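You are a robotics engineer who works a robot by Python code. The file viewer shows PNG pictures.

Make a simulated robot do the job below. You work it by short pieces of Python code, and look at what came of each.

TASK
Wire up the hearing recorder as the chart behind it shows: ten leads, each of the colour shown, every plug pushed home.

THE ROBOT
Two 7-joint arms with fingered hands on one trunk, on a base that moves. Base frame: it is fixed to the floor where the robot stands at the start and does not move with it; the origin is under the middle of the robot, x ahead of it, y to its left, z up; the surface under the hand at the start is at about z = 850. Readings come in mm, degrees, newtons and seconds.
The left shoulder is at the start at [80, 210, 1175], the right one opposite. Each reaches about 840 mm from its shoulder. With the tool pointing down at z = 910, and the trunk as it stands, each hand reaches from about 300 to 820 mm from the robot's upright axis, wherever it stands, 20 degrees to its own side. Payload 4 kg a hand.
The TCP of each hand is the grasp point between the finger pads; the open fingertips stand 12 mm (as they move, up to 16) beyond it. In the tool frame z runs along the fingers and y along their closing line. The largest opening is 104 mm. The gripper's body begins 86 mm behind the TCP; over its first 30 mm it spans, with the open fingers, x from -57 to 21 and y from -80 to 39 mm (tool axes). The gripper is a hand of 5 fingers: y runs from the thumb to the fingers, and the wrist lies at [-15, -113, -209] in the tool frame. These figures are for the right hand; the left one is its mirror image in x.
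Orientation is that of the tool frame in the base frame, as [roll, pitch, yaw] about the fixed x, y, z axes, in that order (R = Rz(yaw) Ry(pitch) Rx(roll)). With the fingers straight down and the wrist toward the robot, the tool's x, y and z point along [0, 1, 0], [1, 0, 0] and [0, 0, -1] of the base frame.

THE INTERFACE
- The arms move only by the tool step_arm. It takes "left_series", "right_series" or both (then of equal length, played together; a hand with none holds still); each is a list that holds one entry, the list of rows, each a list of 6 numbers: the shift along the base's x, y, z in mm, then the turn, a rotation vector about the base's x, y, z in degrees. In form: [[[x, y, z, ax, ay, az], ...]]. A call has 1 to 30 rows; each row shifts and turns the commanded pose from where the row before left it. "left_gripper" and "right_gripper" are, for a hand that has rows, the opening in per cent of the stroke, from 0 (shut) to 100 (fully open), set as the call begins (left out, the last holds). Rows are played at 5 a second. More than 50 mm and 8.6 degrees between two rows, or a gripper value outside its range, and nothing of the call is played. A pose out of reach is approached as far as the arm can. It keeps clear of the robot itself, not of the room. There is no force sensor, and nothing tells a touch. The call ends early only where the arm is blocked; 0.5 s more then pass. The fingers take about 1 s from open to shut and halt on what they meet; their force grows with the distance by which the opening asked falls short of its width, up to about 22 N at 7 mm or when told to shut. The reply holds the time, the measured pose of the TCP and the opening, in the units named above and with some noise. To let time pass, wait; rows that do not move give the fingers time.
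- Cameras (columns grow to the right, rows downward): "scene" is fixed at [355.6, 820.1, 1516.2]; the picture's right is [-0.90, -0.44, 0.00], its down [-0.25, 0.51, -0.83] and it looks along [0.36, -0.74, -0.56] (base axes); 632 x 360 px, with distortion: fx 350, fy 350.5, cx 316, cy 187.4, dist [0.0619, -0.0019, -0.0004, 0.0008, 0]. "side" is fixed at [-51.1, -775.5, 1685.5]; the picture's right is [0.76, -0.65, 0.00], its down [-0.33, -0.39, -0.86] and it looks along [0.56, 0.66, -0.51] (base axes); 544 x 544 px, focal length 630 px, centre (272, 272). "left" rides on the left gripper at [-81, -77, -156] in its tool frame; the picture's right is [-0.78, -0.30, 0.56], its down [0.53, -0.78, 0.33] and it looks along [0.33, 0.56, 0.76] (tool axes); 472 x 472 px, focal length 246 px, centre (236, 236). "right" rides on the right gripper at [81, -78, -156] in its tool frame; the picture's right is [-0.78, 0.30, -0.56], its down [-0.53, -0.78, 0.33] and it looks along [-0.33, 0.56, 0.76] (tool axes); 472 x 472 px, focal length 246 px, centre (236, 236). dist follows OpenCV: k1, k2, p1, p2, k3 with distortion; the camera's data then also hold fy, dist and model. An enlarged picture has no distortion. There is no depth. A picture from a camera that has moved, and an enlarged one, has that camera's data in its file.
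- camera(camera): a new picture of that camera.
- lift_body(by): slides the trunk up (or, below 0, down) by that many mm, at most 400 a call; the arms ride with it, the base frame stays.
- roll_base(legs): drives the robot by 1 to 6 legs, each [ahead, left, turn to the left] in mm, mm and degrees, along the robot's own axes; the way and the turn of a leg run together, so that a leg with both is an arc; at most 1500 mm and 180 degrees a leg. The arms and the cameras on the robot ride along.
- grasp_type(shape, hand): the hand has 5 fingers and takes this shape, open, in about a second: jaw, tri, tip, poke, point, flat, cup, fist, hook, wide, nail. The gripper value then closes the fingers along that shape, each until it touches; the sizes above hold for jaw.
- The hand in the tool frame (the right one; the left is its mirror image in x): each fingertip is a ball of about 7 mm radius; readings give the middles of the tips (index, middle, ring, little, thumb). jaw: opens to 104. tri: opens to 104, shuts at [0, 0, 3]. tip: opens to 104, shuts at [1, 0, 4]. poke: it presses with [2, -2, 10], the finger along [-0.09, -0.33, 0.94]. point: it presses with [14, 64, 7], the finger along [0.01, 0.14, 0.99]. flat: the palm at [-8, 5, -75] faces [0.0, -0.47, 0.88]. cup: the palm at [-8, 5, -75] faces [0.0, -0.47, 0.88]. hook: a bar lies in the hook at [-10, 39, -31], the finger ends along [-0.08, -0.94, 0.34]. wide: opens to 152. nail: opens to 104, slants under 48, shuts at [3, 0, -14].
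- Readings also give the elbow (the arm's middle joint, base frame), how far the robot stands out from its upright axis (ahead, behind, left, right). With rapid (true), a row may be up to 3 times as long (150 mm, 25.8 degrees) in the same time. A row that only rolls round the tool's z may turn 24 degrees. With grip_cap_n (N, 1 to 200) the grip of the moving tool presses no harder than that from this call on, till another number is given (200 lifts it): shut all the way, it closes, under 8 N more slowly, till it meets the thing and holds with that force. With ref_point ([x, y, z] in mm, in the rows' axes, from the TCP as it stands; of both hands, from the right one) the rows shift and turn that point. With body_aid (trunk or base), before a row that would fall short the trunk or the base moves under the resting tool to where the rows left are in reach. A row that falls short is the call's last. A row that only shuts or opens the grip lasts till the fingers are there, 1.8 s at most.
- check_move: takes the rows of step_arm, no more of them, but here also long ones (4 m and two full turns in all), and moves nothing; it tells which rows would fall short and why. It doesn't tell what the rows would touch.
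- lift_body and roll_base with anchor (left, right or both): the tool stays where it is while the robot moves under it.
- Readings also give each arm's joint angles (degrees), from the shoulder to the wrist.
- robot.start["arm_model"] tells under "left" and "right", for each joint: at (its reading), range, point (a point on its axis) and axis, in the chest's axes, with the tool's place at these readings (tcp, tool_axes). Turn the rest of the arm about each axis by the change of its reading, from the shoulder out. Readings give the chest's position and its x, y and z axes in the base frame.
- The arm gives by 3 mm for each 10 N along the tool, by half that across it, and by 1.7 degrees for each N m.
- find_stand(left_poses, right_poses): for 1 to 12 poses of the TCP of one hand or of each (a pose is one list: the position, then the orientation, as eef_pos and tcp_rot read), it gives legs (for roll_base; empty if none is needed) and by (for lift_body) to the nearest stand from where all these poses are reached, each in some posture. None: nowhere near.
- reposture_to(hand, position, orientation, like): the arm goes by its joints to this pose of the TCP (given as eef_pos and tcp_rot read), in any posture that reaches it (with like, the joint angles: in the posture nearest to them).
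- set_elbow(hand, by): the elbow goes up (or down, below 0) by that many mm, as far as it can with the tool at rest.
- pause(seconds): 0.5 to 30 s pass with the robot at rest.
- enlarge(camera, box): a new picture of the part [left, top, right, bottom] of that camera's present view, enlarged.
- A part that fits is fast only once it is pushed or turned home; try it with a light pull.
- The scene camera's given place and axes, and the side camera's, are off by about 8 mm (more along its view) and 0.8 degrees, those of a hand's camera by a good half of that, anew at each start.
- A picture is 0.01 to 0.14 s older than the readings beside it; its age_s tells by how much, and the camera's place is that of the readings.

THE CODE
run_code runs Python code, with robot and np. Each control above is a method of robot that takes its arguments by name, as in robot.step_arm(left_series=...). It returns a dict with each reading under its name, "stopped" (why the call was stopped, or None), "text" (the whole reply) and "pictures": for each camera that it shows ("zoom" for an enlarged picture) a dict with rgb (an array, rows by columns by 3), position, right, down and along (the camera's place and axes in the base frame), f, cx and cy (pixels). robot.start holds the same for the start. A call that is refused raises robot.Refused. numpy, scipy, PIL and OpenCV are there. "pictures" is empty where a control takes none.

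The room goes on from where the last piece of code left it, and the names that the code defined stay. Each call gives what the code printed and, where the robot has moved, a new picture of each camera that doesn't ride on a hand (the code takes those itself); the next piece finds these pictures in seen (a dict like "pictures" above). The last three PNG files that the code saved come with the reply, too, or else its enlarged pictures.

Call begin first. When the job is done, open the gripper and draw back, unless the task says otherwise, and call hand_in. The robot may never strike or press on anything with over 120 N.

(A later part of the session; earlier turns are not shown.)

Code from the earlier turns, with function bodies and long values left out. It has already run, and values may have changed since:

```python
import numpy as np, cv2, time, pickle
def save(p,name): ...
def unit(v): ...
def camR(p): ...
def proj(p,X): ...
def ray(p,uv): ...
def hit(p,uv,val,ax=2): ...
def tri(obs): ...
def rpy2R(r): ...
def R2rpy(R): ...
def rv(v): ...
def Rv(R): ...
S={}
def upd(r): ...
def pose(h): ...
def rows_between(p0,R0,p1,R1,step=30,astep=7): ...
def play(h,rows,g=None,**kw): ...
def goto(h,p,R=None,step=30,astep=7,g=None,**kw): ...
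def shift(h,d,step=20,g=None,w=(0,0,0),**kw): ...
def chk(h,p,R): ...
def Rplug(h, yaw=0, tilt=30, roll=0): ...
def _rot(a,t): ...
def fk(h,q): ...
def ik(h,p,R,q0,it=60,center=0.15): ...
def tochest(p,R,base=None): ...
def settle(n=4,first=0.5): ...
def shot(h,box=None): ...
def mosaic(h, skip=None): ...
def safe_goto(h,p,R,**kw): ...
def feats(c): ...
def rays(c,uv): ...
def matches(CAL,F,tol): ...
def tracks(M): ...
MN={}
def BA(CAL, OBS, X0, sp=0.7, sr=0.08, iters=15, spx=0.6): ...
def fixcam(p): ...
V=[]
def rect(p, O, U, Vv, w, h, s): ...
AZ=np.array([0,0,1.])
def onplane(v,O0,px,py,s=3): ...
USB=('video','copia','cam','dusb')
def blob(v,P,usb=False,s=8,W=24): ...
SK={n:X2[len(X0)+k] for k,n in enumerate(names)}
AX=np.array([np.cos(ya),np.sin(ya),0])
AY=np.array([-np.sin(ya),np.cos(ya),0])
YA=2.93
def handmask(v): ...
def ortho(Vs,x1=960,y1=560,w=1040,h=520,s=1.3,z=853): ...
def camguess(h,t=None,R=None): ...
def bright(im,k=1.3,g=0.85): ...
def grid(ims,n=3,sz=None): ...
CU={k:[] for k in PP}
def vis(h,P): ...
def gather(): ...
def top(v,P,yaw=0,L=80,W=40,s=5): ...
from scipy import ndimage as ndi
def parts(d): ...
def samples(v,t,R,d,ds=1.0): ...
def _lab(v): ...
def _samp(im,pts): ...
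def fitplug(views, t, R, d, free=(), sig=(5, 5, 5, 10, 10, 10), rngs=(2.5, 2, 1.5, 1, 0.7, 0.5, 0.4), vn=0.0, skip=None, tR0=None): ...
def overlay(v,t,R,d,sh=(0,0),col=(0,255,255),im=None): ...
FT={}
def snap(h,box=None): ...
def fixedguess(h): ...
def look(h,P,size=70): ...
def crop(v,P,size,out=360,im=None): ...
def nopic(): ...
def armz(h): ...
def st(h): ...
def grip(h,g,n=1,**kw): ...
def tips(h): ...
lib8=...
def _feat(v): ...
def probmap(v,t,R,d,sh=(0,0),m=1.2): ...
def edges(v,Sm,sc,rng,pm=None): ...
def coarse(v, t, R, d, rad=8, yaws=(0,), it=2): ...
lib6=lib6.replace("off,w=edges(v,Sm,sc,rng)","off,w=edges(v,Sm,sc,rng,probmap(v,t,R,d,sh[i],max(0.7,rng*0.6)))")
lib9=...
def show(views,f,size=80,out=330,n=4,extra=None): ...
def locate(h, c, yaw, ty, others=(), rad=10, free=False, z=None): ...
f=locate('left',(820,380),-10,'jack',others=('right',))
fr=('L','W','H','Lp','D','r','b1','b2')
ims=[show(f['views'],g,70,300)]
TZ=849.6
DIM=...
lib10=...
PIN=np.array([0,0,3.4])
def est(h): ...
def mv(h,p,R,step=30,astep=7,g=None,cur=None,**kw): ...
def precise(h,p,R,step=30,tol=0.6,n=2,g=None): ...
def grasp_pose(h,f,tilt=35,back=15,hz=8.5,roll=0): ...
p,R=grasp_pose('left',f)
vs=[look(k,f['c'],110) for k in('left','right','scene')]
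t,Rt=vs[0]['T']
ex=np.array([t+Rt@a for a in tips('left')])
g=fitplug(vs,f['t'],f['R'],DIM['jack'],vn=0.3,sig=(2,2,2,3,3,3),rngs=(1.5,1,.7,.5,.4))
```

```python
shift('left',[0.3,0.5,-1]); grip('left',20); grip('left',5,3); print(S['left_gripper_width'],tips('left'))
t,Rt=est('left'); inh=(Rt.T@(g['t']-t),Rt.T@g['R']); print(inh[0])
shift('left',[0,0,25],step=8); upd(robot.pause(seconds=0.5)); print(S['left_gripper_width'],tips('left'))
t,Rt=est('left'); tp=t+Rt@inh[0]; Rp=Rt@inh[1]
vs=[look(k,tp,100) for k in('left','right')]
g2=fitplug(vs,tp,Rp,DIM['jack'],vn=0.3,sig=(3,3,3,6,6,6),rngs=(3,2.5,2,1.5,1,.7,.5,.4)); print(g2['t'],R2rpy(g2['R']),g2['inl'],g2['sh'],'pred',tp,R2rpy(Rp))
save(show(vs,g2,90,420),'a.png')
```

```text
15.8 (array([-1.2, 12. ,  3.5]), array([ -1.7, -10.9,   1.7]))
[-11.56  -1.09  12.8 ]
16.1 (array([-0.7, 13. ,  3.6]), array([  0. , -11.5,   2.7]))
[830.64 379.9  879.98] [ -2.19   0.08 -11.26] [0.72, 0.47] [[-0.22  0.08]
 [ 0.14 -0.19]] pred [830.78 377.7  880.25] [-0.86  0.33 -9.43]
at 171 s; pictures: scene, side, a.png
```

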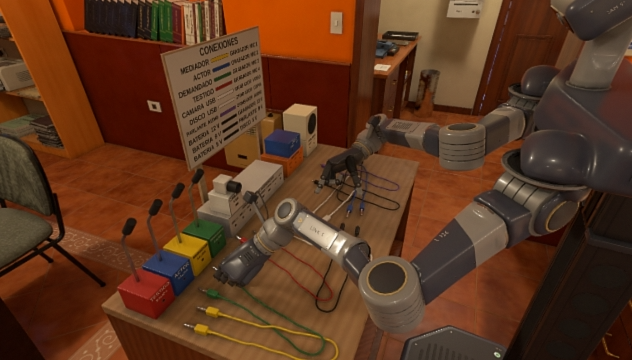

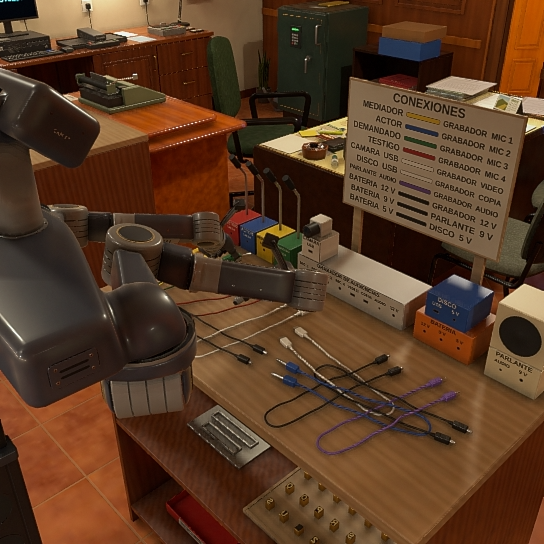

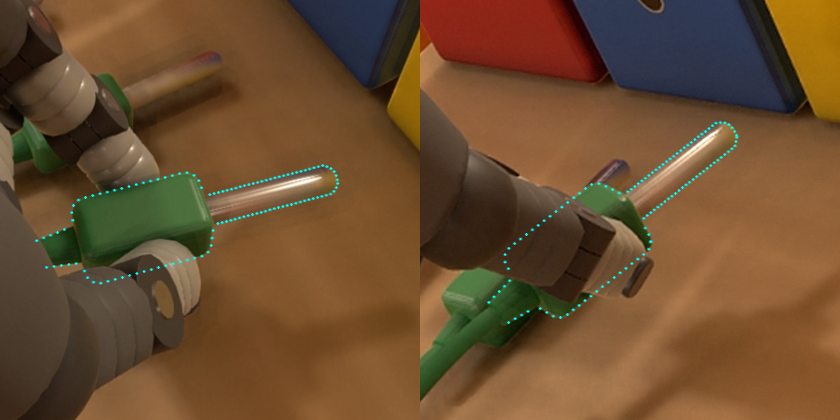

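```python
lib11 = r'''
HOLD={}
RS=rv([0,0,YA])
def sethold(h,f,T=None):
    t,Rt=T if T is not None else [v for v in f['views'] if v['cam']==h][0]['T']
    HOLD[h]=dict(t=Rt.T@(f['t']-t),R=Rt.T@f['R'],d=f['d'])
def tool_for(h,tp,Rp):
    H=HOLD[h]; Rt=Rp@H['R'].T; return np.array(tp)-Rt@H['t'],Rt
def plug_now(h,T=None):
    t,Rt=est(h) if T is None else T; return t+Rt@HOLD[h]['t'],Rt@HOLD[h]['R']
def anchor(v,n):
    # shift the view so that the socket seen in it lies on the map
    b=blob(v,SK[n],n in USB)
    ex=(13.3,5.5) if n in USB else (4.6,4.4) if 'audio' in n else (6.7,6.6)
    if b is None or abs(b[1]-ex[0])>1.6 or abs(b[2]-ex[1])>1.6 or np.linalg.norm(b[0]-SK[n])>3: return None
    d=proj(v,b[0])[0]-proj(v,SK[n])[0]; v['cx']+=d[0]; v['cy']+=d[1]
    return d*((SK[n]-v['position'])@np.array(v['along']))/v['f']
def measure(h,cams,n=None,sig=(2,2,2,4,4,4),rngs=(2,1.5,1,.7,.5,.4),size=110,store=True):
    tp,Rp=plug_now(h); d=HOLD[h]['d']; c=tp+Rp[:,0]*(d['Lp']-d['L']+(12 if n else 0))/2
    vs=[look(k,c,size) for k in (h,)+tuple(cams)]; an=[]
    if n:
        for v in vs:
            a=anchor(v,n); an.append(a)
            if a is not None and v['cam']==h:
                sh=-(np.array(v['right'])*-a[0]+np.array(v['down'])*-a[1]); v['T']=(v['T'][0]+sh,v['T'][1])
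    tp,Rp=plug_now(h,vs[0]['T'])
    f=fitplug(vs,tp,Rp,d,vn=0.12 if n else 0.25,sig=sig,rngs=rngs); f['views']=vs
    print('moved in hand',Rp.T@(f['t']-tp),Rv(Rp.T@f['R']),'inl',f['inl'],'sd',f['sd'],'anch',[None if a is None else np.round(a,1).tolist() for a in an])
    if store: sethold(h,f)
    if n: report(f,n)
    return f
def report(f,n):
    tip=f['t']+f['R'][:,0]*f['d']['Lp']; print('  tip rel',RS.T@(tip-SK[n]),'face rel',RS.T@(f['t']-SK[n]),'rpy rel',R2rpy(RS.T@f['R']))
def front(h,n,gap,roll=0,off=(0,0)):
    return tool_for(h,SK[n]-AX*(HOLD[h]['d']['Lp']+gap)+AY*off[0]+AZ*off[1],RS@rv([roll,0,0]))
'''
open('lib11.py','w').write(lib11); exec(lib11)
g2['views']=vs; sethold('left',g2)
grip('right',20); shift('right',[-40,-100,60]); safe_goto('right',[600,-470,1020],Rplug('right',45,25)); st('right')
p,R=front('left','demandado',25); print(chk('left',p,R)['text'][:60])
mv('left',p,R,step=20); print(precise('left',*front('left','demandado',8),step=10)); st('left')
f=measure('left',('side',),'demandado'); save(show(f['views'],f,90,420,extra=SK['demandado']),'a.png')
```

```text
right [ 601.2 -472.8 1019.8] q [-2, 96, 90, 104, -52, -87, -50] elbow [528, -178, 1212] armz 353 w 19.6
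every row is in reach
left fingertips at the last pose, as n
(array([ 0.52, -1.13,  0.22]), array([-0.01, -0.06,  0.33]))
left [847.2 294.5 883.2] q [24, 72, -88, 56, 23, -86, 145] elbow [484, 346, 1085] armz 191 w 15.2
moved in hand [-0.15  0.81 -0.29] [ 0.7  -0.47  3.52] inl [0.69, 0.02] sd [0.31 0.51 0.91 2.57 1.26 0.69] anch [None, None]
  tip rel [-8.65  3.52 -0.3 ] face rel [-38.21   1.88  -0.52] rpy rel [ 0.7  -0.44  3.18]
at 185 s; pictures: scene, side, a.png
```

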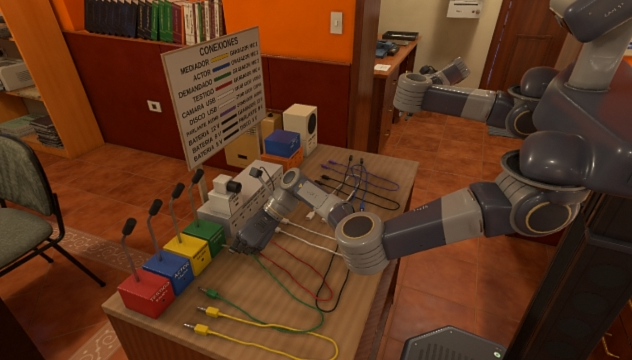

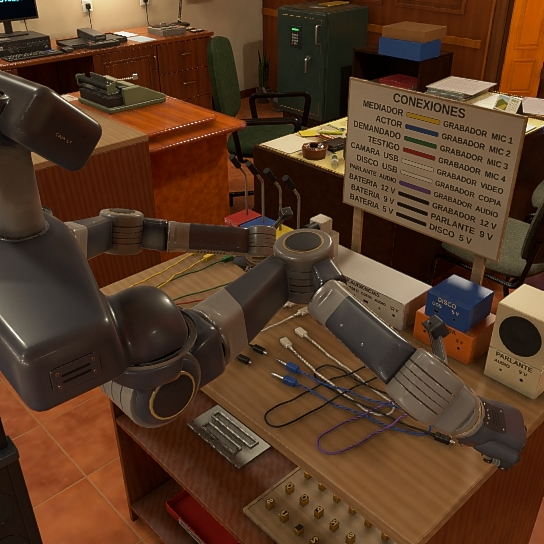

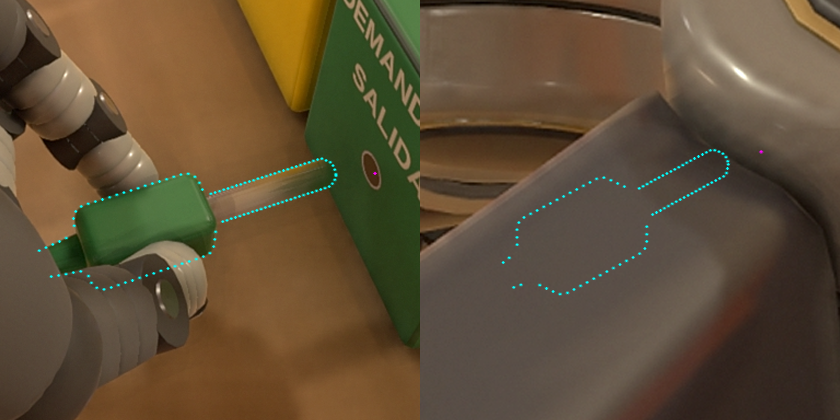

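```python
lib12 = r'''
CAPS=[((0,-12,3),(1,-26,-12),7.5),((1,-26,-12),(2,-42,-45),10.5),((2,-42,-45),(2,-40,-85),17),((0,12,3.5),(2,26,-12),7),((2,26,-12),(6,38,-35),9.5),((6,38,-35),(10,25,-80),12.5),
      ((-9,20,-30),(-9,30,-70),15),((-26,18,-35),(-26,28,-70),15),((-42,15,-42),(-42,22,-75),14),((-15,-5,-95),(-15,-113,-209),38)]
def capsules(h,T):
    t,R=T; m=np.array([1 if h=='right' else -1,1,1]); return [(t+R@(m*a),t+R@(m*b),r) for a,b,r in CAPS]
def occl(caps,depth_pt):
    def sk(i,v,Sm,sc):
        w=np.ones(len(Sm)); d0=(depth_pt-v['position'])@np.array(v['along'])
        for a,b,r in caps:
            P=a+(b-a)*np.linspace(0,1,14)[:,None]; z=(P-v['position'])@np.array(v['along']); k=(z<d0+2)&(z>30)
            if not k.any() or (v['cam'] in('left','right') and r>30): continue
            uv=proj(v,P[k]); rr=r*v['f']/z[k]
            w*=(np.linalg.norm(Sm[:,None,4:6]-uv[None],axis=2)>rr[None]).all(1)
        return w
    return sk
def blob2(v,P,usb=False,s=8,W=22):
    O0=P+AY*W/2+AZ*W/2; im=rect(v,O0,-AY,-AZ,W*s,W*s,s)
    if (im.max(2)==0).mean()>0.02: return None
    lab=cv2.GaussianBlur(cv2.cvtColor(im.astype(np.float32)/255,cv2.COLOR_RGB2Lab),(0,0),1.5); bg=np.median(lab.reshape(-1,3),0)
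    g=np.linalg.norm(lab-bg,axis=2); c=W*s//2; hi=np.median(g[c-10:c+10,c-10:c+10])
    if hi<6: return None
    lb,n=ndi.label(ndi.binary_opening(ndi.binary_fill_holes(g>hi*0.5),iterations=3))
    if lb[c,c]==0: return None
    yy,xx=np.nonzero(lb==lb[c,c]); k=12**.5 if usb else 4
    return O0-AY*(xx.mean()+.5)/s-AZ*(yy.mean()+.5)/s,xx.std()/s*k,yy.std()/s*k
def anchor(v,n):
    b=blob2(v,SK[n],n in USB)
    if b is None: return None
    ex=(13.7,6.2) if n in USB else (5,5) if 'audio' in n else (7.6,7.6)
    if abs(b[1]-ex[0])>1.7 or abs(b[2]-ex[1])>1.7 or abs(b[1]-b[2]-ex[0]+ex[1])>1.1 or np.linalg.norm(b[0]-SK[n])>4.5: print('  no anchor',v['cam'],np.round(b[1:],1)); return None
    d=proj(v,b[0])[0]-proj(v,SK[n])[0]; v['cx']+=d[0]; v['cy']+=d[1]
    return d*((SK[n]-v['position'])@np.array(v['along']))/v['f']
def measure(h,cams,n=None,sig=(2,2,2,4,4,5),rngs=(2,1.5,1,.7,.5,.4),size=100,store=True,anch=True,pre=True):
    tp,Rp=plug_now(h); d=HOLD[h]['d']; c=tp+Rp[:,0]*(d['Lp']-d['L']+(16 if n else 0))/2
    vs=[look(k,c,size) for k in (h,)+tuple(cams)]; an=[]
    if n and anch:
        for v in vs:
            a=anchor(v,n); an.append(a)
            if a is not None and v['cam']==h: v['T']=(v['T'][0]-np.array(v['right'])*a[0]-np.array(v['down'])*a[1],v['T'][1])
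    tp,Rp=plug_now(h,vs[0]['T']); sk=occl(capsules(h,vs[0]['T']),tp-Rp[:,0]*8); t1,R1=tp,Rp
    if pre:
        f=fitplug(vs[:1],tp,Rp,d,sig=(2,2,0.7,2,3,6),rngs=(3.5,3,2.5,2,1.5,1),skip=sk); t1,R1=f['t'],f['R']
    f=fitplug(vs,t1,R1,d,vn=0.12 if n and anch else 0.25,sig=sig,rngs=rngs,skip=sk,tR0=(tp,Rp)); f['views']=vs; f['skip']=sk
    print('moved in hand',Rp.T@(f['t']-tp),Rv(Rp.T@f['R']),'inl',f['inl'],'sd',f['sd'],'anch',[None if a is None else np.round(a,1).tolist() for a in an])
    if store: sethold(h,f)
    if n: report(f,n)
    return f
def show(views,f,size=80,out=330,n=4,extra=None,fwd=0):
    ims=[]; c=f['t']+f['R'][:,0]*((f['d']['Lp']-f['d']['L'])/2+fwd)
    for i,v in enumerate(views):
        im=crop(v,c,size,out); uv=proj(v,c)[0]; w=size*v['f']/((c-v['position'])@np.array(v['along'])); k=out/w
        Sm,sc=samples(v,f['t'],f['R'],f['d'],1.6)
        if 'skip' in f: Sm=Sm[f['skip'](i,v,Sm,sc)>0]
        for q in (Sm[:,4:6]+f['sh'][i]*sc-uv)*k+out/2-.5: cv2.circle(im,(int(q[0]*8),int(q[1]*8)),5,(0,255,255),-1,cv2.LINE_AA,3)
        if extra is not None:
            for q in (proj(v,extra)-uv)*k+out/2-.5: cv2.circle(im,(int(q[0]*8),int(q[1]*8)),8,(255,0,255),-1,cv2.LINE_AA,3)
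        ims.append(im)
    return grid(ims,n)
'''
open('lib12.py','w').write(lib12); exec(lib12)
upd(robot.set_elbow(hand='right',by=-170)); st('right')
f=measure('left',('side','scene'),'demandado'); save(show(f['views'],f,80,380,extra=SK['demandado'],fwd=8),'a.png')
```

```text
right [ 601.7 -473.4 1018.9] q [6, 65, 62, 105, -24, -108, -24] elbow [497, -221, 1044] armz 194 w 19.6
  no anchor left [9.2 9.4]
moved in hand [-0.06 -0.06  0.21] [0.25 0.13 0.23] inl [0.65, 0.05, 0.29] sd [0.15 0.13 0.18 2.41 0.42 0.25] anch [None, [-0.1, -0.0], [0.1, -0.1]]
  tip rel [-8.67  3.56 -0.03] face rel [-38.21   1.82  -0.2 ] rpy rel [ 0.95 -0.31  3.37]
at 186 s; pictures: scene, side, a.png
```

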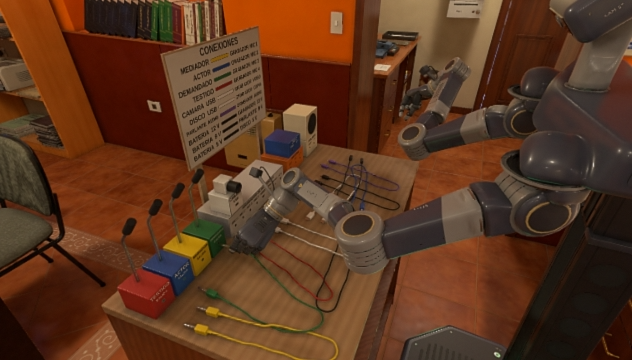

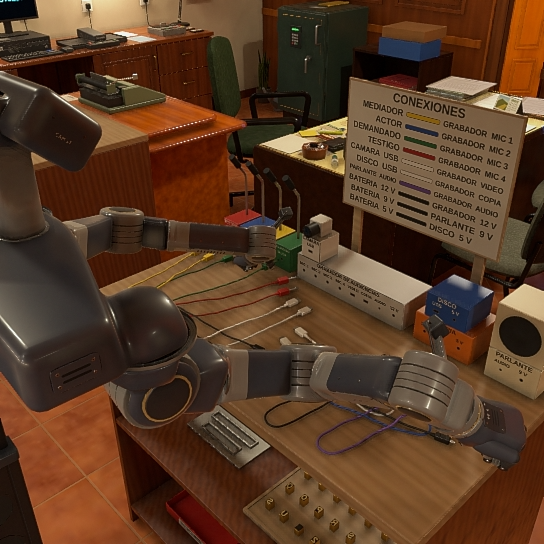

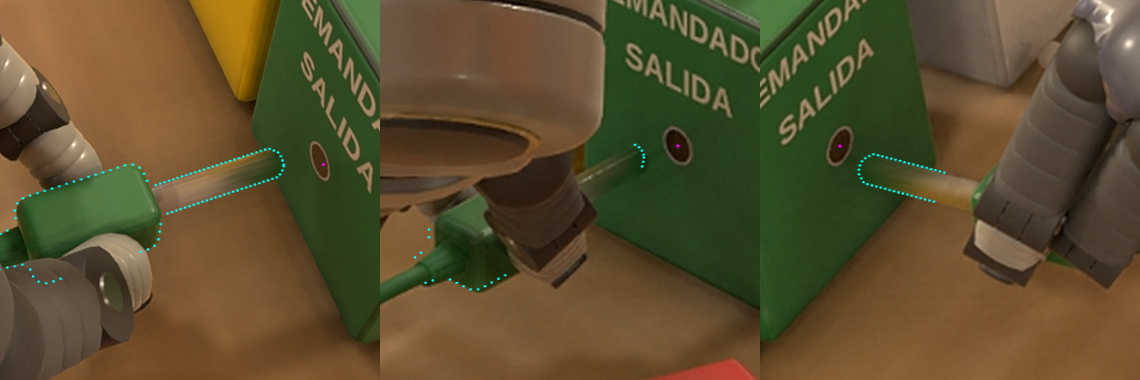

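```python
lib13 = r'''
def anchor(v,n):
    b=blob2(v,SK[n],n in USB)
    if b is None: return None
    ex=(14.3,6.6) if n in USB else (5.5,5.5) if 'audio' in n else (8.2,8.2)
    if abs(b[1]-ex[0])>2 or abs(b[2]-ex[1])>2 or abs(b[1]-b[2]-ex[0]+ex[1])>1.1 or np.linalg.norm(b[0]-SK[n])>4.5: print('  no anchor',v['cam'],np.round(b[1:],1)); return None
    d=proj(v,b[0])[0]-proj(v,SK[n])[0]; v['cx']+=d[0]; v['cy']+=d[1]
    return d*((SK[n]-v['position'])@np.array(v['along']))/v['f']
def align(h,f,n,gap,roll=0,off=(0,0)):
    p,R=front(h,n,gap,roll,off); r=mv(h,p,R,step=6,astep=3,cur=f['views'][0]['T']); upd(robot.pause(seconds=0.5)); return r
'''
open('lib13.py','w').write(lib13); exec(lib13)
f=measure('left',('side','scene'),'demandado')
align('left',f,'demandado',4)
f=measure('left',('side','scene'),'demandado'); save(show(f['views'],f,70,380,extra=SK['demandado'],fwd=8),'a.png'); st('left')
```

```text
moved in hand [ 0.07  0.1  -0.17] [0.21 0.33 0.09] inl [0.68, 0.22, 0.31] sd [0.14 0.12 0.15 2.11 0.31 0.22] anch [[-0.8, -0.8], [-0.1, -0.0], [0.1, -0.0]]
  tip rel [-7.98  2.91 -0.85] face rel [-37.52   1.12  -0.84] rpy rel [1.16 0.02 3.46]
moved in hand [-0.01  0.09 -0.76] [ 0.36  0.36 -1.35] inl [0.66, 0.3, 0.2] sd [0.16 0.12 0.15 2.09 0.29 0.22] anch [[-0.5, 0.5], [-0.1, 0.0], [0.1, -0.0]]
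  tip rel [-4.53 -1.02 -0.37] face rel [-34.12  -0.36  -0.38] rpy rel [ 0.37 -0.02 -1.28]
left [851.4 293.9 885.2] q [26, 72, -89, 59, 24, -83, 144] elbow [478, 354, 1083] armz 194 w 15.6
at 188 s; pictures: scene, side, a.png
```

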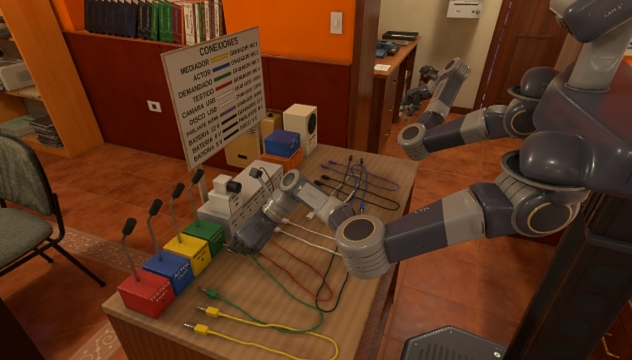

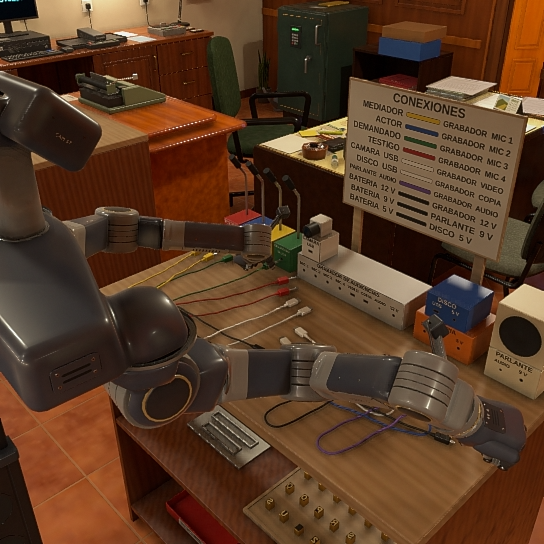

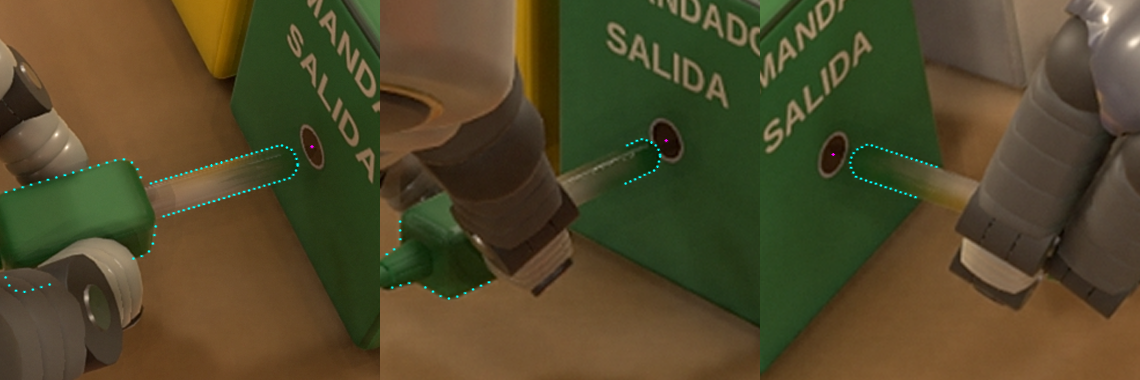

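```python
lib14 = r'''
def tiprel(f,n): return RS.T@(f['t']+f['R'][:,0]*f['d']['Lp']-SK[n])
def centre(h,f,n,gap,off=(0,0)):
    e=np.array([-gap,off[0],off[1]])-tiprel(f,n); r=shift(h,RS@e,step=3); upd(robot.pause(seconds=0.5)); return r
def push(h,d,step=2,lat=(0,0)):
    r=shift(h,RS@np.array([d,lat[0],lat[1]]),step=step); upd(robot.pause(seconds=0.5)); return r
def inside(h,cams,n,size=100,sig=(3,2,2,4,4,5),store=False):
    # the pin is (partly) in the socket: fit the body and what shows of the pin
    tp,Rp=plug_now(h); d=HOLD[h]['d']; vs=[look(k,tp-Rp[:,0]*6,size) for k in (h,)+tuple(cams)]
    tp,Rp=plug_now(h,vs[0]['T']); sk0=occl(capsules(h,vs[0]['T']),tp-Rp[:,0]*8)
    def sk(i,v,Sm,sc):
        Ps=parts(d)[1]; k=Sm[:,0]==1; x=np.zeros(len(Sm)); x[k]=Ps[Sm[k,1].astype(int),0]*(1-Sm[k,3])+Ps[Sm[k,2].astype(int),0]*Sm[k,3]
        return sk0(i,v,Sm,sc)*(~k|(x<(SK[n]-tp)@AX-1))
    uv,_=coarse(vs[0],tp,Rp,d,rad=7,it=1); sc=vs[0]['f']/((tp-vs[0]['position'])@np.array(vs[0]['along']))
    f=fitplug(vs[:1],tp,Rp,d,sig=(4,2,0.7,2,3,6),rngs=(4,3.5,3,2.5,2,1.5,1),skip=sk)
    f=fitplug(vs,f['t'],f['R'],d,vn=0.25,sig=sig,rngs=(1.5,1,.7,.5,.4),skip=sk,tR0=(tp,Rp)); f['views']=vs; f['skip']=sk
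    print('moved in hand',Rp.T@(f['t']-tp),Rv(Rp.T@f['R']),'inl',f['inl'],'w',S[h+'_gripper_width'],'hand says face',RS.T@(tp-SK[n])); report(f,n)
    if store: sethold(h,f)
    return f
'''
open('lib14.py','w').write(lib14); exec(lib14)
centre('left',f,'demandado',2); f=measure('left',('side','scene'),'demandado',pre=False)
e=tiprel(f,'demandado')
if np.hypot(e[1],e[2])>0.3: centre('left',f,'demandado',1.5)
push('left',11); f=inside('left',('side','scene'),'demandado'); save(show(f['views'],f,70,380,extra=SK['demandado'],fwd=0),'a.png')
```

```text
moved in hand [-0.2  -0.08  0.14] [ 0.26 -0.   -0.05] inl [0.6, 0.31, 0.22] sd [0.15 0.12 0.15 2.03 0.28 0.24] anch [[0.1, 0.5], [0.0, 0.0], [-0.1, -0.2]]
  tip rel [-1.99  0.45  0.77] face rel [-31.58   1.12   0.78] rpy rel [ 0.64  0.02 -1.3 ]
moved in hand [-0.09 -0.22  0.28] [0.7  0.33 0.11] inl [0.47, 0.1, 0.05] w 15.7 hand says face [-21.28   0.96  -0.26]
  tip rel [ 8.22  0.14 -0.16] face rel [-21.37   0.74   0.02] rpy rel [ 1.29  0.35 -1.15]
at 192 s; pictures: scene, side, a.png
```

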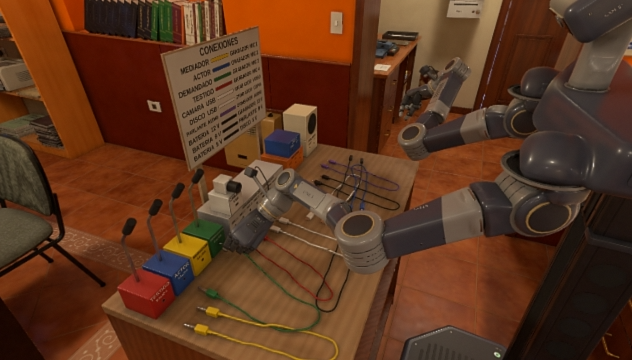

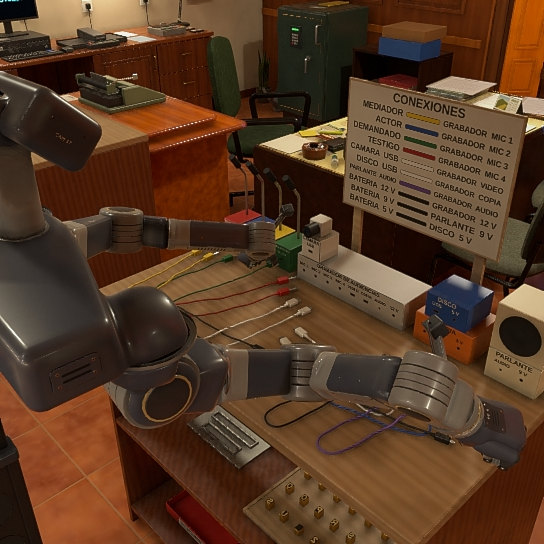

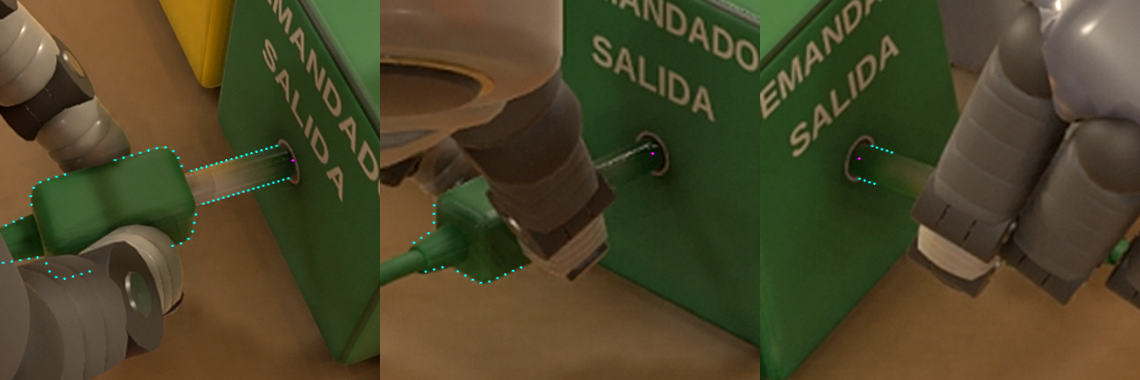

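```python
push('left',15,lat=(-0.6,0)); f=inside('left',('side','scene'),'demandado')
push('left',5,step=1.5); f=inside('left',('side','scene'),'demandado'); save(show(f['views'],f,70,380,extra=SK['demandado'],fwd=-8),'a.png')
```

```text
moved in hand [-1.91  0.23  1.05] [-0.49  0.37  0.59] inl [0.23, 0.12, 0.0] w 14.5 hand says face [-8.85 -0.68 -0.59]
  tip rel [18.85 -0.64  0.11] face rel [-10.75  -0.42   0.48] rpy rel [ 0.12  0.72 -0.42]
moved in hand [-1.21  0.26  1.05] [-0.13  1.51  1.8 ] inl [0.15, 0.09, 0.0] w 14.4 hand says face [-4.01 -0.1  -0.74]
  tip rel [24.37  0.6  -0.56] face rel [-5.21  0.16  0.32] rpy rel [0.57 1.72 0.83]
at 196 s; pictures: scene, side, a.png
```

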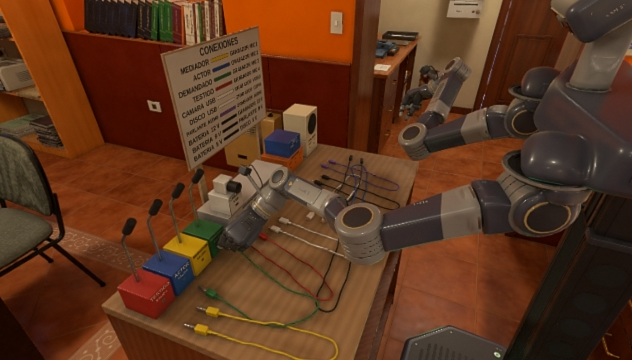

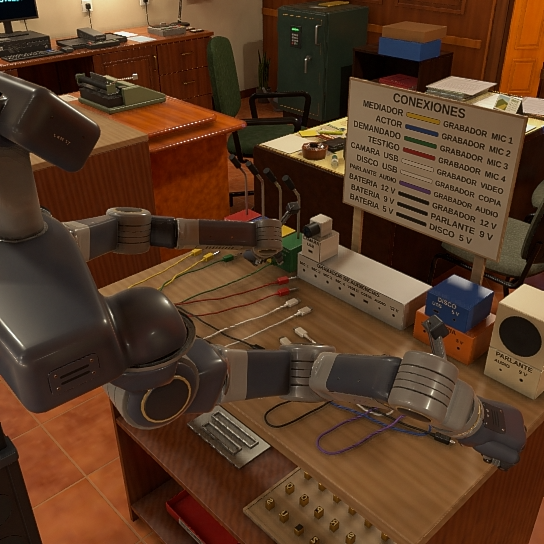

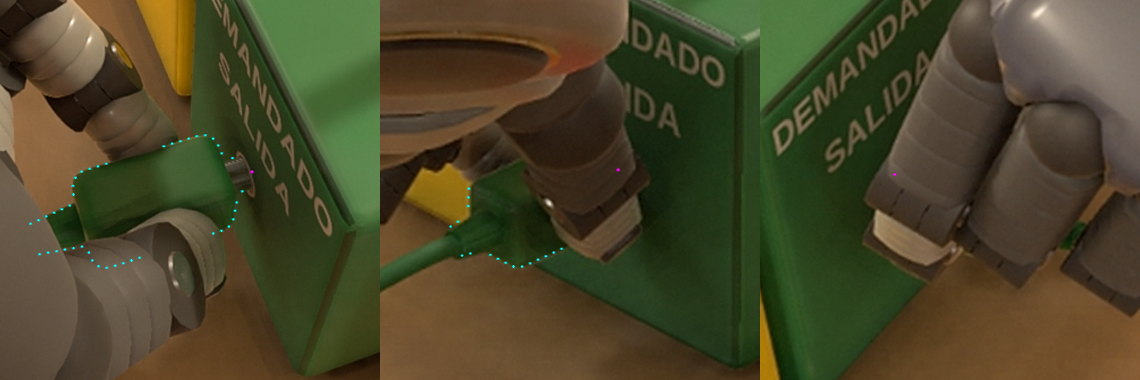

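```python
ims=[]
for d in (4,2.5):
    push('left',d,step=1.5); f=inside('left',('side',),'demandado'); print(tips('left')); ims.append(crop(look('left',SK['demandado']-AX*8,50),SK['demandado']-AX*8,50,400))
save(grid(ims),'a.png')
```

```text
moved in hand [-1.16  0.3   0.68] [-0.67  0.2   0.48] inl [0.15, 0.07] w 14.5 hand says face [ 0.58 -0.69 -0.6 ]
  tip rel [29.02 -0.68 -0.12] face rel [-0.58 -0.38  0.08] rpy rel [-0.11  0.38 -0.57]
(array([-0.7, 13. ,  3.6]), array([ -1.2, -11.1,   2.2]))
moved in hand [-1.82  0.14  0.69] [-0.64  0.36  0.22] inl [0.16, 0.08] w 14.5 hand says face [ 1.42 -0.55 -0.9 ]
  tip rel [29.21 -0.77 -0.53] face rel [-0.39 -0.38 -0.21] rpy rel [-0.07  0.62 -0.74]
(array([-0.7, 13. ,  3.6]), array([ -1.2, -11.1,   2.2]))
at 199 s; pictures: scene, side, a.png
```

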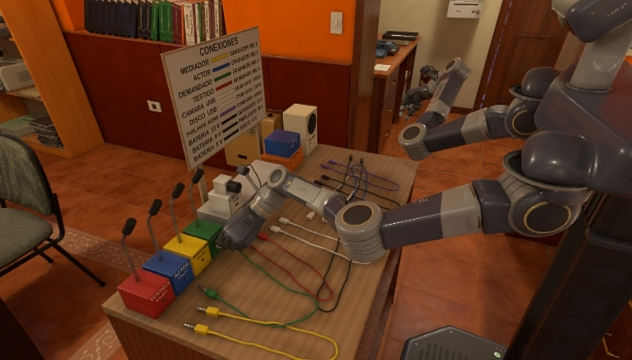

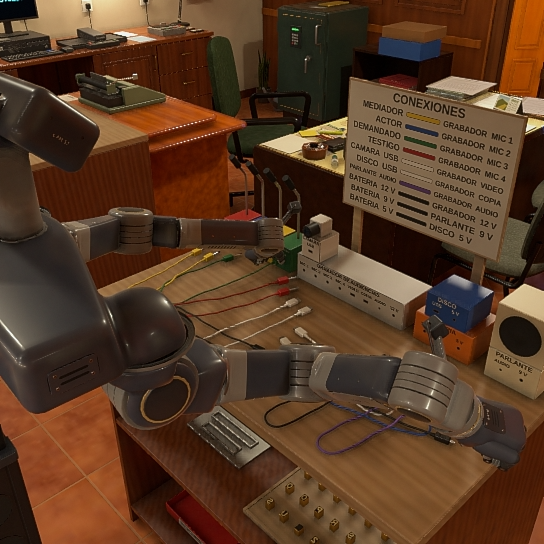

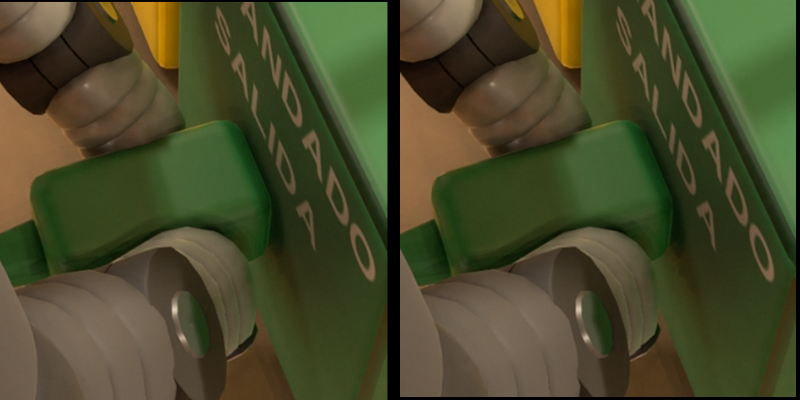

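```python
lib15 = r'''
def release(h,un=3.5,g=30,up=(-25,0,50)):
    shift(h,-AX*un,step=2); grip(h,g,2); shift(h,RS@np.array([-3,0,14.]),step=7); shift(h,RS@np.array(up,float),step=20); upd(robot.pause(seconds=0.5)); HOLD.pop(h,None)
def seated(n,ty,cams,roll=0,size=80):
    d=DIM[ty]; t=SK[n].copy(); R=RS@rv([roll,0,0]); vs=[look(k,t-AX*12,size) for k in cams]
    def sk(i,v,Sm,sc): return (Sm[:,0]!=1)*1.0
    f=fitplug(vs,t,R,d,vn=0.2,sig=(2,.3,.3,10,1.5,1.5),rngs=(2,1.5,1,.7,.5,.4),skip=sk); f['views']=vs; f['skip']=sk
    print(n,'face rel',RS.T@(f['t']-SK[n]),'rpy',R2rpy(RS.T@f['R']),'inl',f['inl']); return f
'''
open('lib15.py','w').write(lib15); exec(lib15)
release('left'); shift('left',[-60,60,30]); upd(robot.pause(seconds=0.5))
f=seated('demandado','jack',('left','side','scene')); save(show(f['views'],f,70,380,fwd=-10),'a.png')
```

```text
demandado face rel [0.07 0.16 0.04] rpy [-2.18 -0.12 -0.4 ] inl [0.29, 0.27, 0.16]
at 206 s; pictures: scene, side, a.png
```

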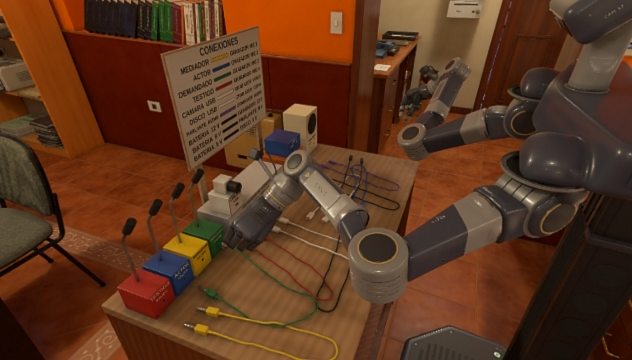

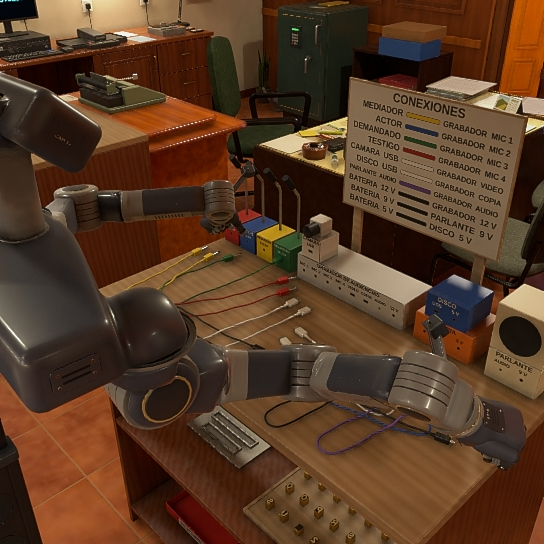

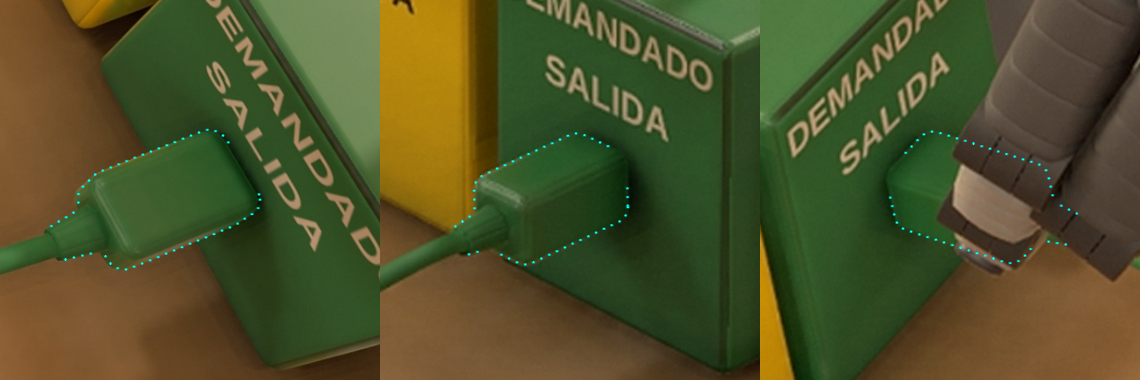

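```python
lib16 = r'''
class Halt(Exception): pass
def go(h,p,R,step=35,astep=7,g=None):
    c=chk(h,p,R)['text']
    if not c.startswith('every row'): raise Halt('not in reach: '+c[:500])
    r=mv(h,p,R,step,astep,g=g)
    if r.get('stopped'): raise Halt('stopped')
    if armz(h)<75: print('LOW ARM',armz(h))
    return r
def hover(h,c,yaw,ty,tilt=35,g=32,up=55,others=(),**kw):
    R=Rplug(h,yaw,tilt); d=unit(R@MN[h][0]); p=np.array([c[0],c[1],TZ+8])+d*up/d[2]
    go(h,p,R,g=g); upd(robot.pause(seconds=0.8))
    return locate(h,c,yaw,ty,others,**kw)
def descend(h,f,tilt=35,back=16,hz=8.0,g=None,roll=0,side=0):
    p,R=grasp_pose(h,f,tilt,back,hz,roll); p=p+R[:,1]*side
    c=chk(h,p,R)['text']
    if not c.startswith('every row'): raise Halt('not in reach: '+c[:500])
    mv(h,p+[0,0,20],R,step=20,g=g); upd(robot.pause(seconds=0.5)); mv(h,p+[0,0,4],R,step=8); upd(robot.pause(seconds=0.5))
    e=precise(h,p,R,step=4,n=1,tol=0.7); print('down err',e[0])
def close(h,f,lift=25,gs=None):
    W=f['d']['W']; grip(h,(W+4)/1.04); grip(h,max(0,(W-10)/1.04) if gs is None else gs,3)
    sethold(h,f,est(h)); w0=S[h+'_gripper_width']; shift(h,[0,0,lift],step=8); upd(robot.pause(seconds=0.5)); print('width',w0,S[h+'_gripper_width'],*tips(h))
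def approach(h,n,cams,roll=0,via=None):
    if via is not None:
        for q in via: go(h,*q,step=25)
    go(h,*front(h,n,28,roll,(0,4)),step=22,astep=5); upd(robot.pause(seconds=0.5))
    f=measure(h,(),None,sig=(2,2,0.5,2,3,6))
    go(h,*front(h,n,9,roll),step=8); upd(robot.pause(seconds=0.5))
    f=measure(h,cams,n); align(h,f,n,5,roll); f=measure(h,cams,n); st(h); return f
def enter(h,f,n,cams,depth=None,tol=0.4):
    for i in range(4):
        centre(h,f,n,2.8); f=measure(h,cams,n,pre=False); e=tiprel(f,n)
        if np.hypot(e[1],e[2])<tol: break
    if np.hypot(e[1],e[2])>0.9: raise Halt('not centred')
    depth=min(8,f['d']['Lp']-3.5) if depth is None else depth
    push(h,-e[0]+depth,lat=(-e[1]*0.7,-e[2]*0.7)); g=inside(h,cams,n); g['cmd']=depth-f['d']['Lp']; return g
def home(h,g,n,cams,over=6.0):
    # g['cmd']: where the plug's face would be with no give
    cmd=g['cmd']; fr=RS.T@(g['t']-SK[n])
    if cmd-fr[0]>4.5: raise Halt('did not enter')
    if cmd<-8:
        push(h,-3-cmd,lat=(-0.6*fr[1],-0.6*fr[2])); cmd=-3; g=inside(h,cams,n); fr=RS.T@(g['t']-SK[n])
        if cmd-fr[0]>7.5: raise Halt('stuck')
    push(h,over-cmd,step=1.5); g=inside(h,cams,n); g['cmd']=over; return g
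'''
open('lib16.py','w').write(lib16); exec(lib16)
f=hover('left',(788,470),5,'jack',others=('scene',),rad=14); a=show(f['views'],f,80,300)
save(a,'a.png')
```

```text
plug [786.66 466.23 856.73] rpy [-0.34  0.22  9.87] inl [0.84, 0.93]
at 208 s; pictures: scene, side, a.png
```

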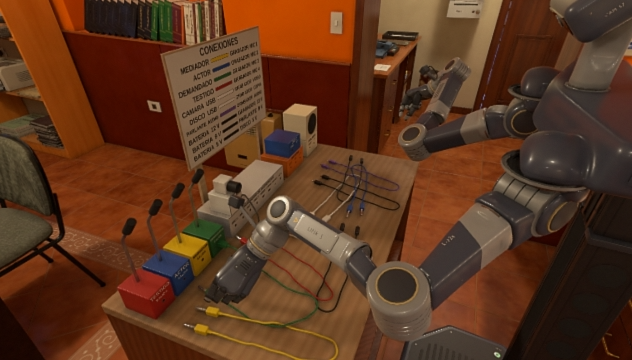

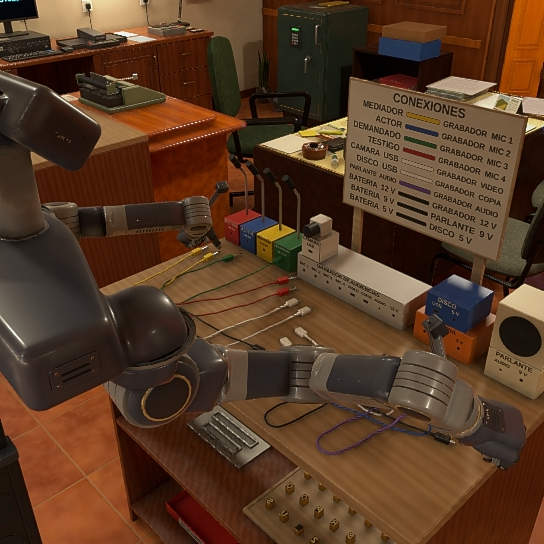

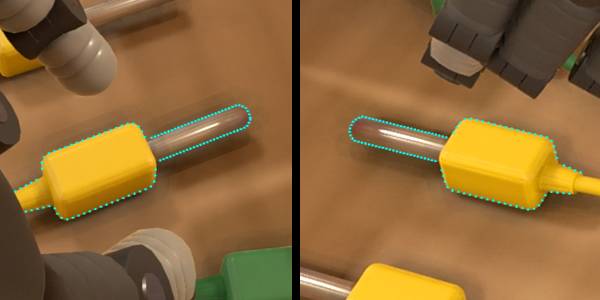

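```python
Pm=np.array([905,305,1075.])
vs=[look('side',Pm,150),look('scene',Pm,150),V[13],V[14]]
ims=[]
for v in vs:
    ims.append(rect(v,np.array([840,300,1130.]),AX,-AZ,450,390,3) if v is not V[13] else crop(v,Pm,150,390))
def gridlines(im,x0,z0,s):
    im=bright(im,1.8).copy()
    for k in range(0,150,20): cv2.putText(im,str(x0+k),(k*s,10),0,0.35,(0,255,255)); cv2.line(im,(k*s,12),(k*s,400),(0,90,90)); cv2.putText(im,str(z0-k),(0,k*s+12),0,0.35,(0,255,255)); cv2.line(im,(0,k*s),(450,k*s),(0,90,90))
    return im
Pl=np.array([890,197,992.]); v2=[look('side',Pl,150),look('scene',Pl,150)]
save(grid([gridlines(i,840,1130,3) for i in ims[:2]]+[gridlines(rect(v,np.array([840,193,1050.]),AX,-AZ,450,390,3),840,1050,3) for v in v2],4,330),'a.png')
```

```text
at 208 s; pictures: a.png
```

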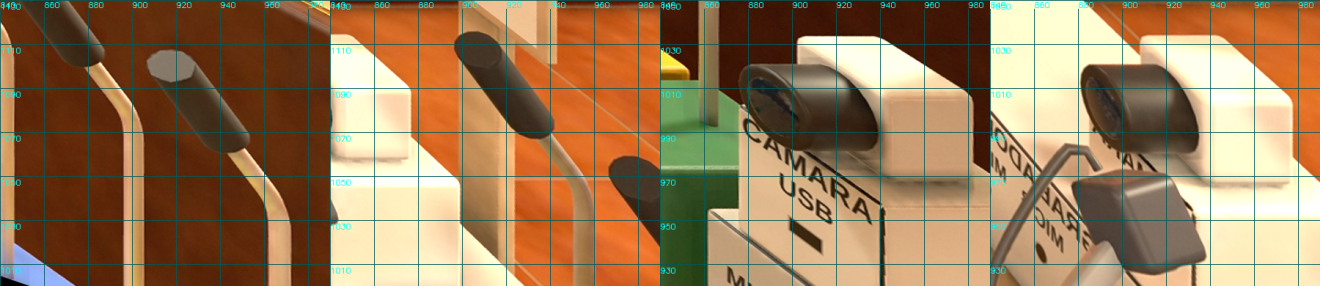

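```python
CAMS=('side','scene')
descend('left',f); close('left',f,30); f0=measure('left',('scene',)); 
f=approach('left','mediador',CAMS); save(grid([show(f0['views'][:1],f0,80,300),show(f['views'],f,70,300,extra=SK['mediador'],fwd=8)],1),'a.png')
```

```text
down err [-0.38  1.   -0.25]
width 17.9 19.3 [-1.2 12.7  3.2] [ -2.6 -11.9   1.3]
moved in hand [-0.35  0.66 -0.64] [-2.3  -0.65 -2.  ] inl [0.71, 0.43] sd [0.27 0.2  0.35 2.24 0.4  0.21] anch []
moved in hand [ 0.19  0.7  -0.01] [-0.44  0.19  4.3 ] inl [0.74] sd [0.29 0.36 0.45 1.63 0.86 0.47] anch []
moved in hand [-0.13  0.03 -0.71] [ 0.83 -0.16 -0.7 ] inl [0.63, 0.23, 0.29] sd [0.13 0.13 0.16 2.06 0.3  0.23] anch [[-0.1, 0.7], [-0.0, -0.1], [0.0, -0.0]]
  tip rel [-7.26 -0.38 -0.71] face rel [-36.86  -0.17  -0.83] rpy rel [ 0.81 -0.24 -0.4 ]
moved in hand [ 0.11  0.22 -0.47] [-0.19  0.2   0.08] inl [0.58, 0.27, 0.27] sd [0.14 0.13 0.16 2.16 0.28 0.24] anch [[-0.2, 0.4], [-0.0, -0.1], [0.0, -0.0]]
  tip rel [-5.47  0.22  0.08] face rel [-35.07   0.16   0.19] rpy rel [0.03 0.2  0.12]
left [845.1 360.5 886.7] q [34, 72, -89, 59, 22, -78, 139] elbow [457, 386, 1080] armz 195 w 16.2
at 221 s; pictures: scene, side, a.png
```

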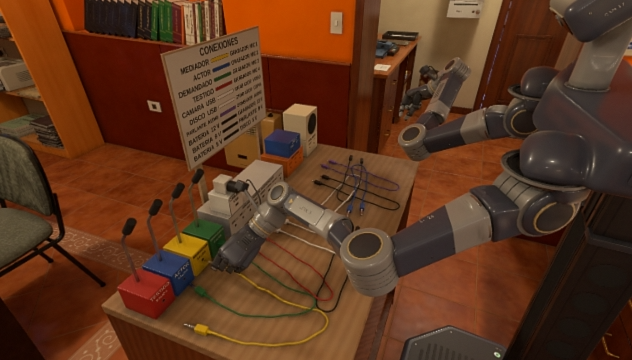

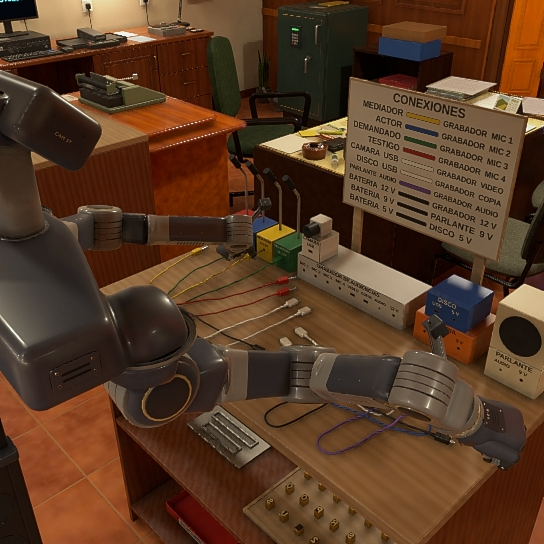

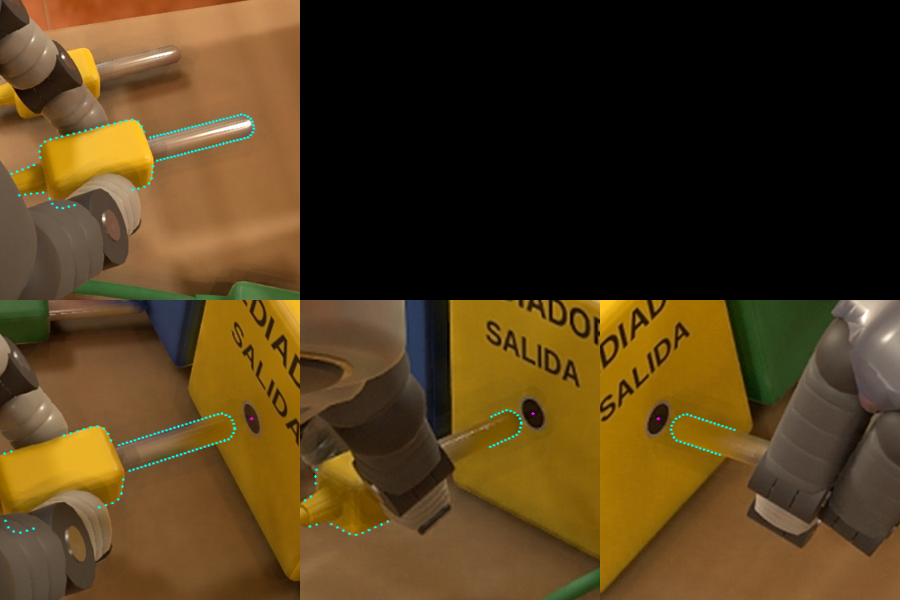

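```python
n='mediador'; g=enter('left',f,n,CAMS); g=home('left',g,n,('side',))
save(show(g['views'],g,60,330,fwd=-12),'a.png')
```

```text
moved in hand [-0.22 -0.17  0.37] [ 0.02 -0.04  0.01] inl [0.5, 0.3, 0.3] sd [0.16 0.13 0.16 2.35 0.29 0.27] anch [[-0.0, 0.1], [0.1, -0.1], [-0.2, -0.1]]
  tip rel [-2.88  0.68  0.13] face rel [-32.48   0.61   0.24] rpy rel [0.05 0.2  0.12]
moved in hand [ 0.24  0.29 -0.58] [ 0.05 -0.57 -0.46] inl [0.56, 0.21, 0.28] sd [0.16 0.13 0.17 2.3  0.33 0.29] anch [[-0.2, 0.1], [0.4, -0.3], [-0.2, -0.0]]
  tip rel [-2.22 -0.83  0.05] face rel [-31.82  -0.67  -0.13] rpy rel [ 0.07 -0.34 -0.32]
moved in hand [-0.12 -0.51  0.04] [-0.59  0.59 -3.12] inl [0.48, 0.29, 0.05] sd [0.16 0.17 0.21 2.7  0.29 0.28] anch [[-0.7, 0.4], [0.3, -0.4], [0.0, -0.0]]
  tip rel [-2.53 -1.1  -1.01] face rel [-32.08   0.67  -0.89] rpy rel [-0.5   0.23 -3.43]
moved in hand [-0.03 -0.33  0.38] [-0.35 -0.38 -0.33] inl [0.51, 0.23, 0.27] sd [0.15 0.14 0.18 2.48 0.35 0.3 ] anch [[0.1, 0.9], [0.2, -0.2], [-0.1, 0.0]]
  tip rel [-3.06 -0.93  0.12] face rel [-32.6    1.02   0.  ] rpy rel [-0.87 -0.23 -3.78]
Traceback (most recent call last):
  File "code39", line 2, in <module>
    n='mediador'; g=enter('left',f,n,CAMS); g=home('left',g,n,('side',))
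                    ~~~~~^^^^^^^^^^^^^^^^^
Halt: not centred
at 226 s; pictures: scene, side, 517_zoom.png, 518_zoom.png, 519_zoom.png
```

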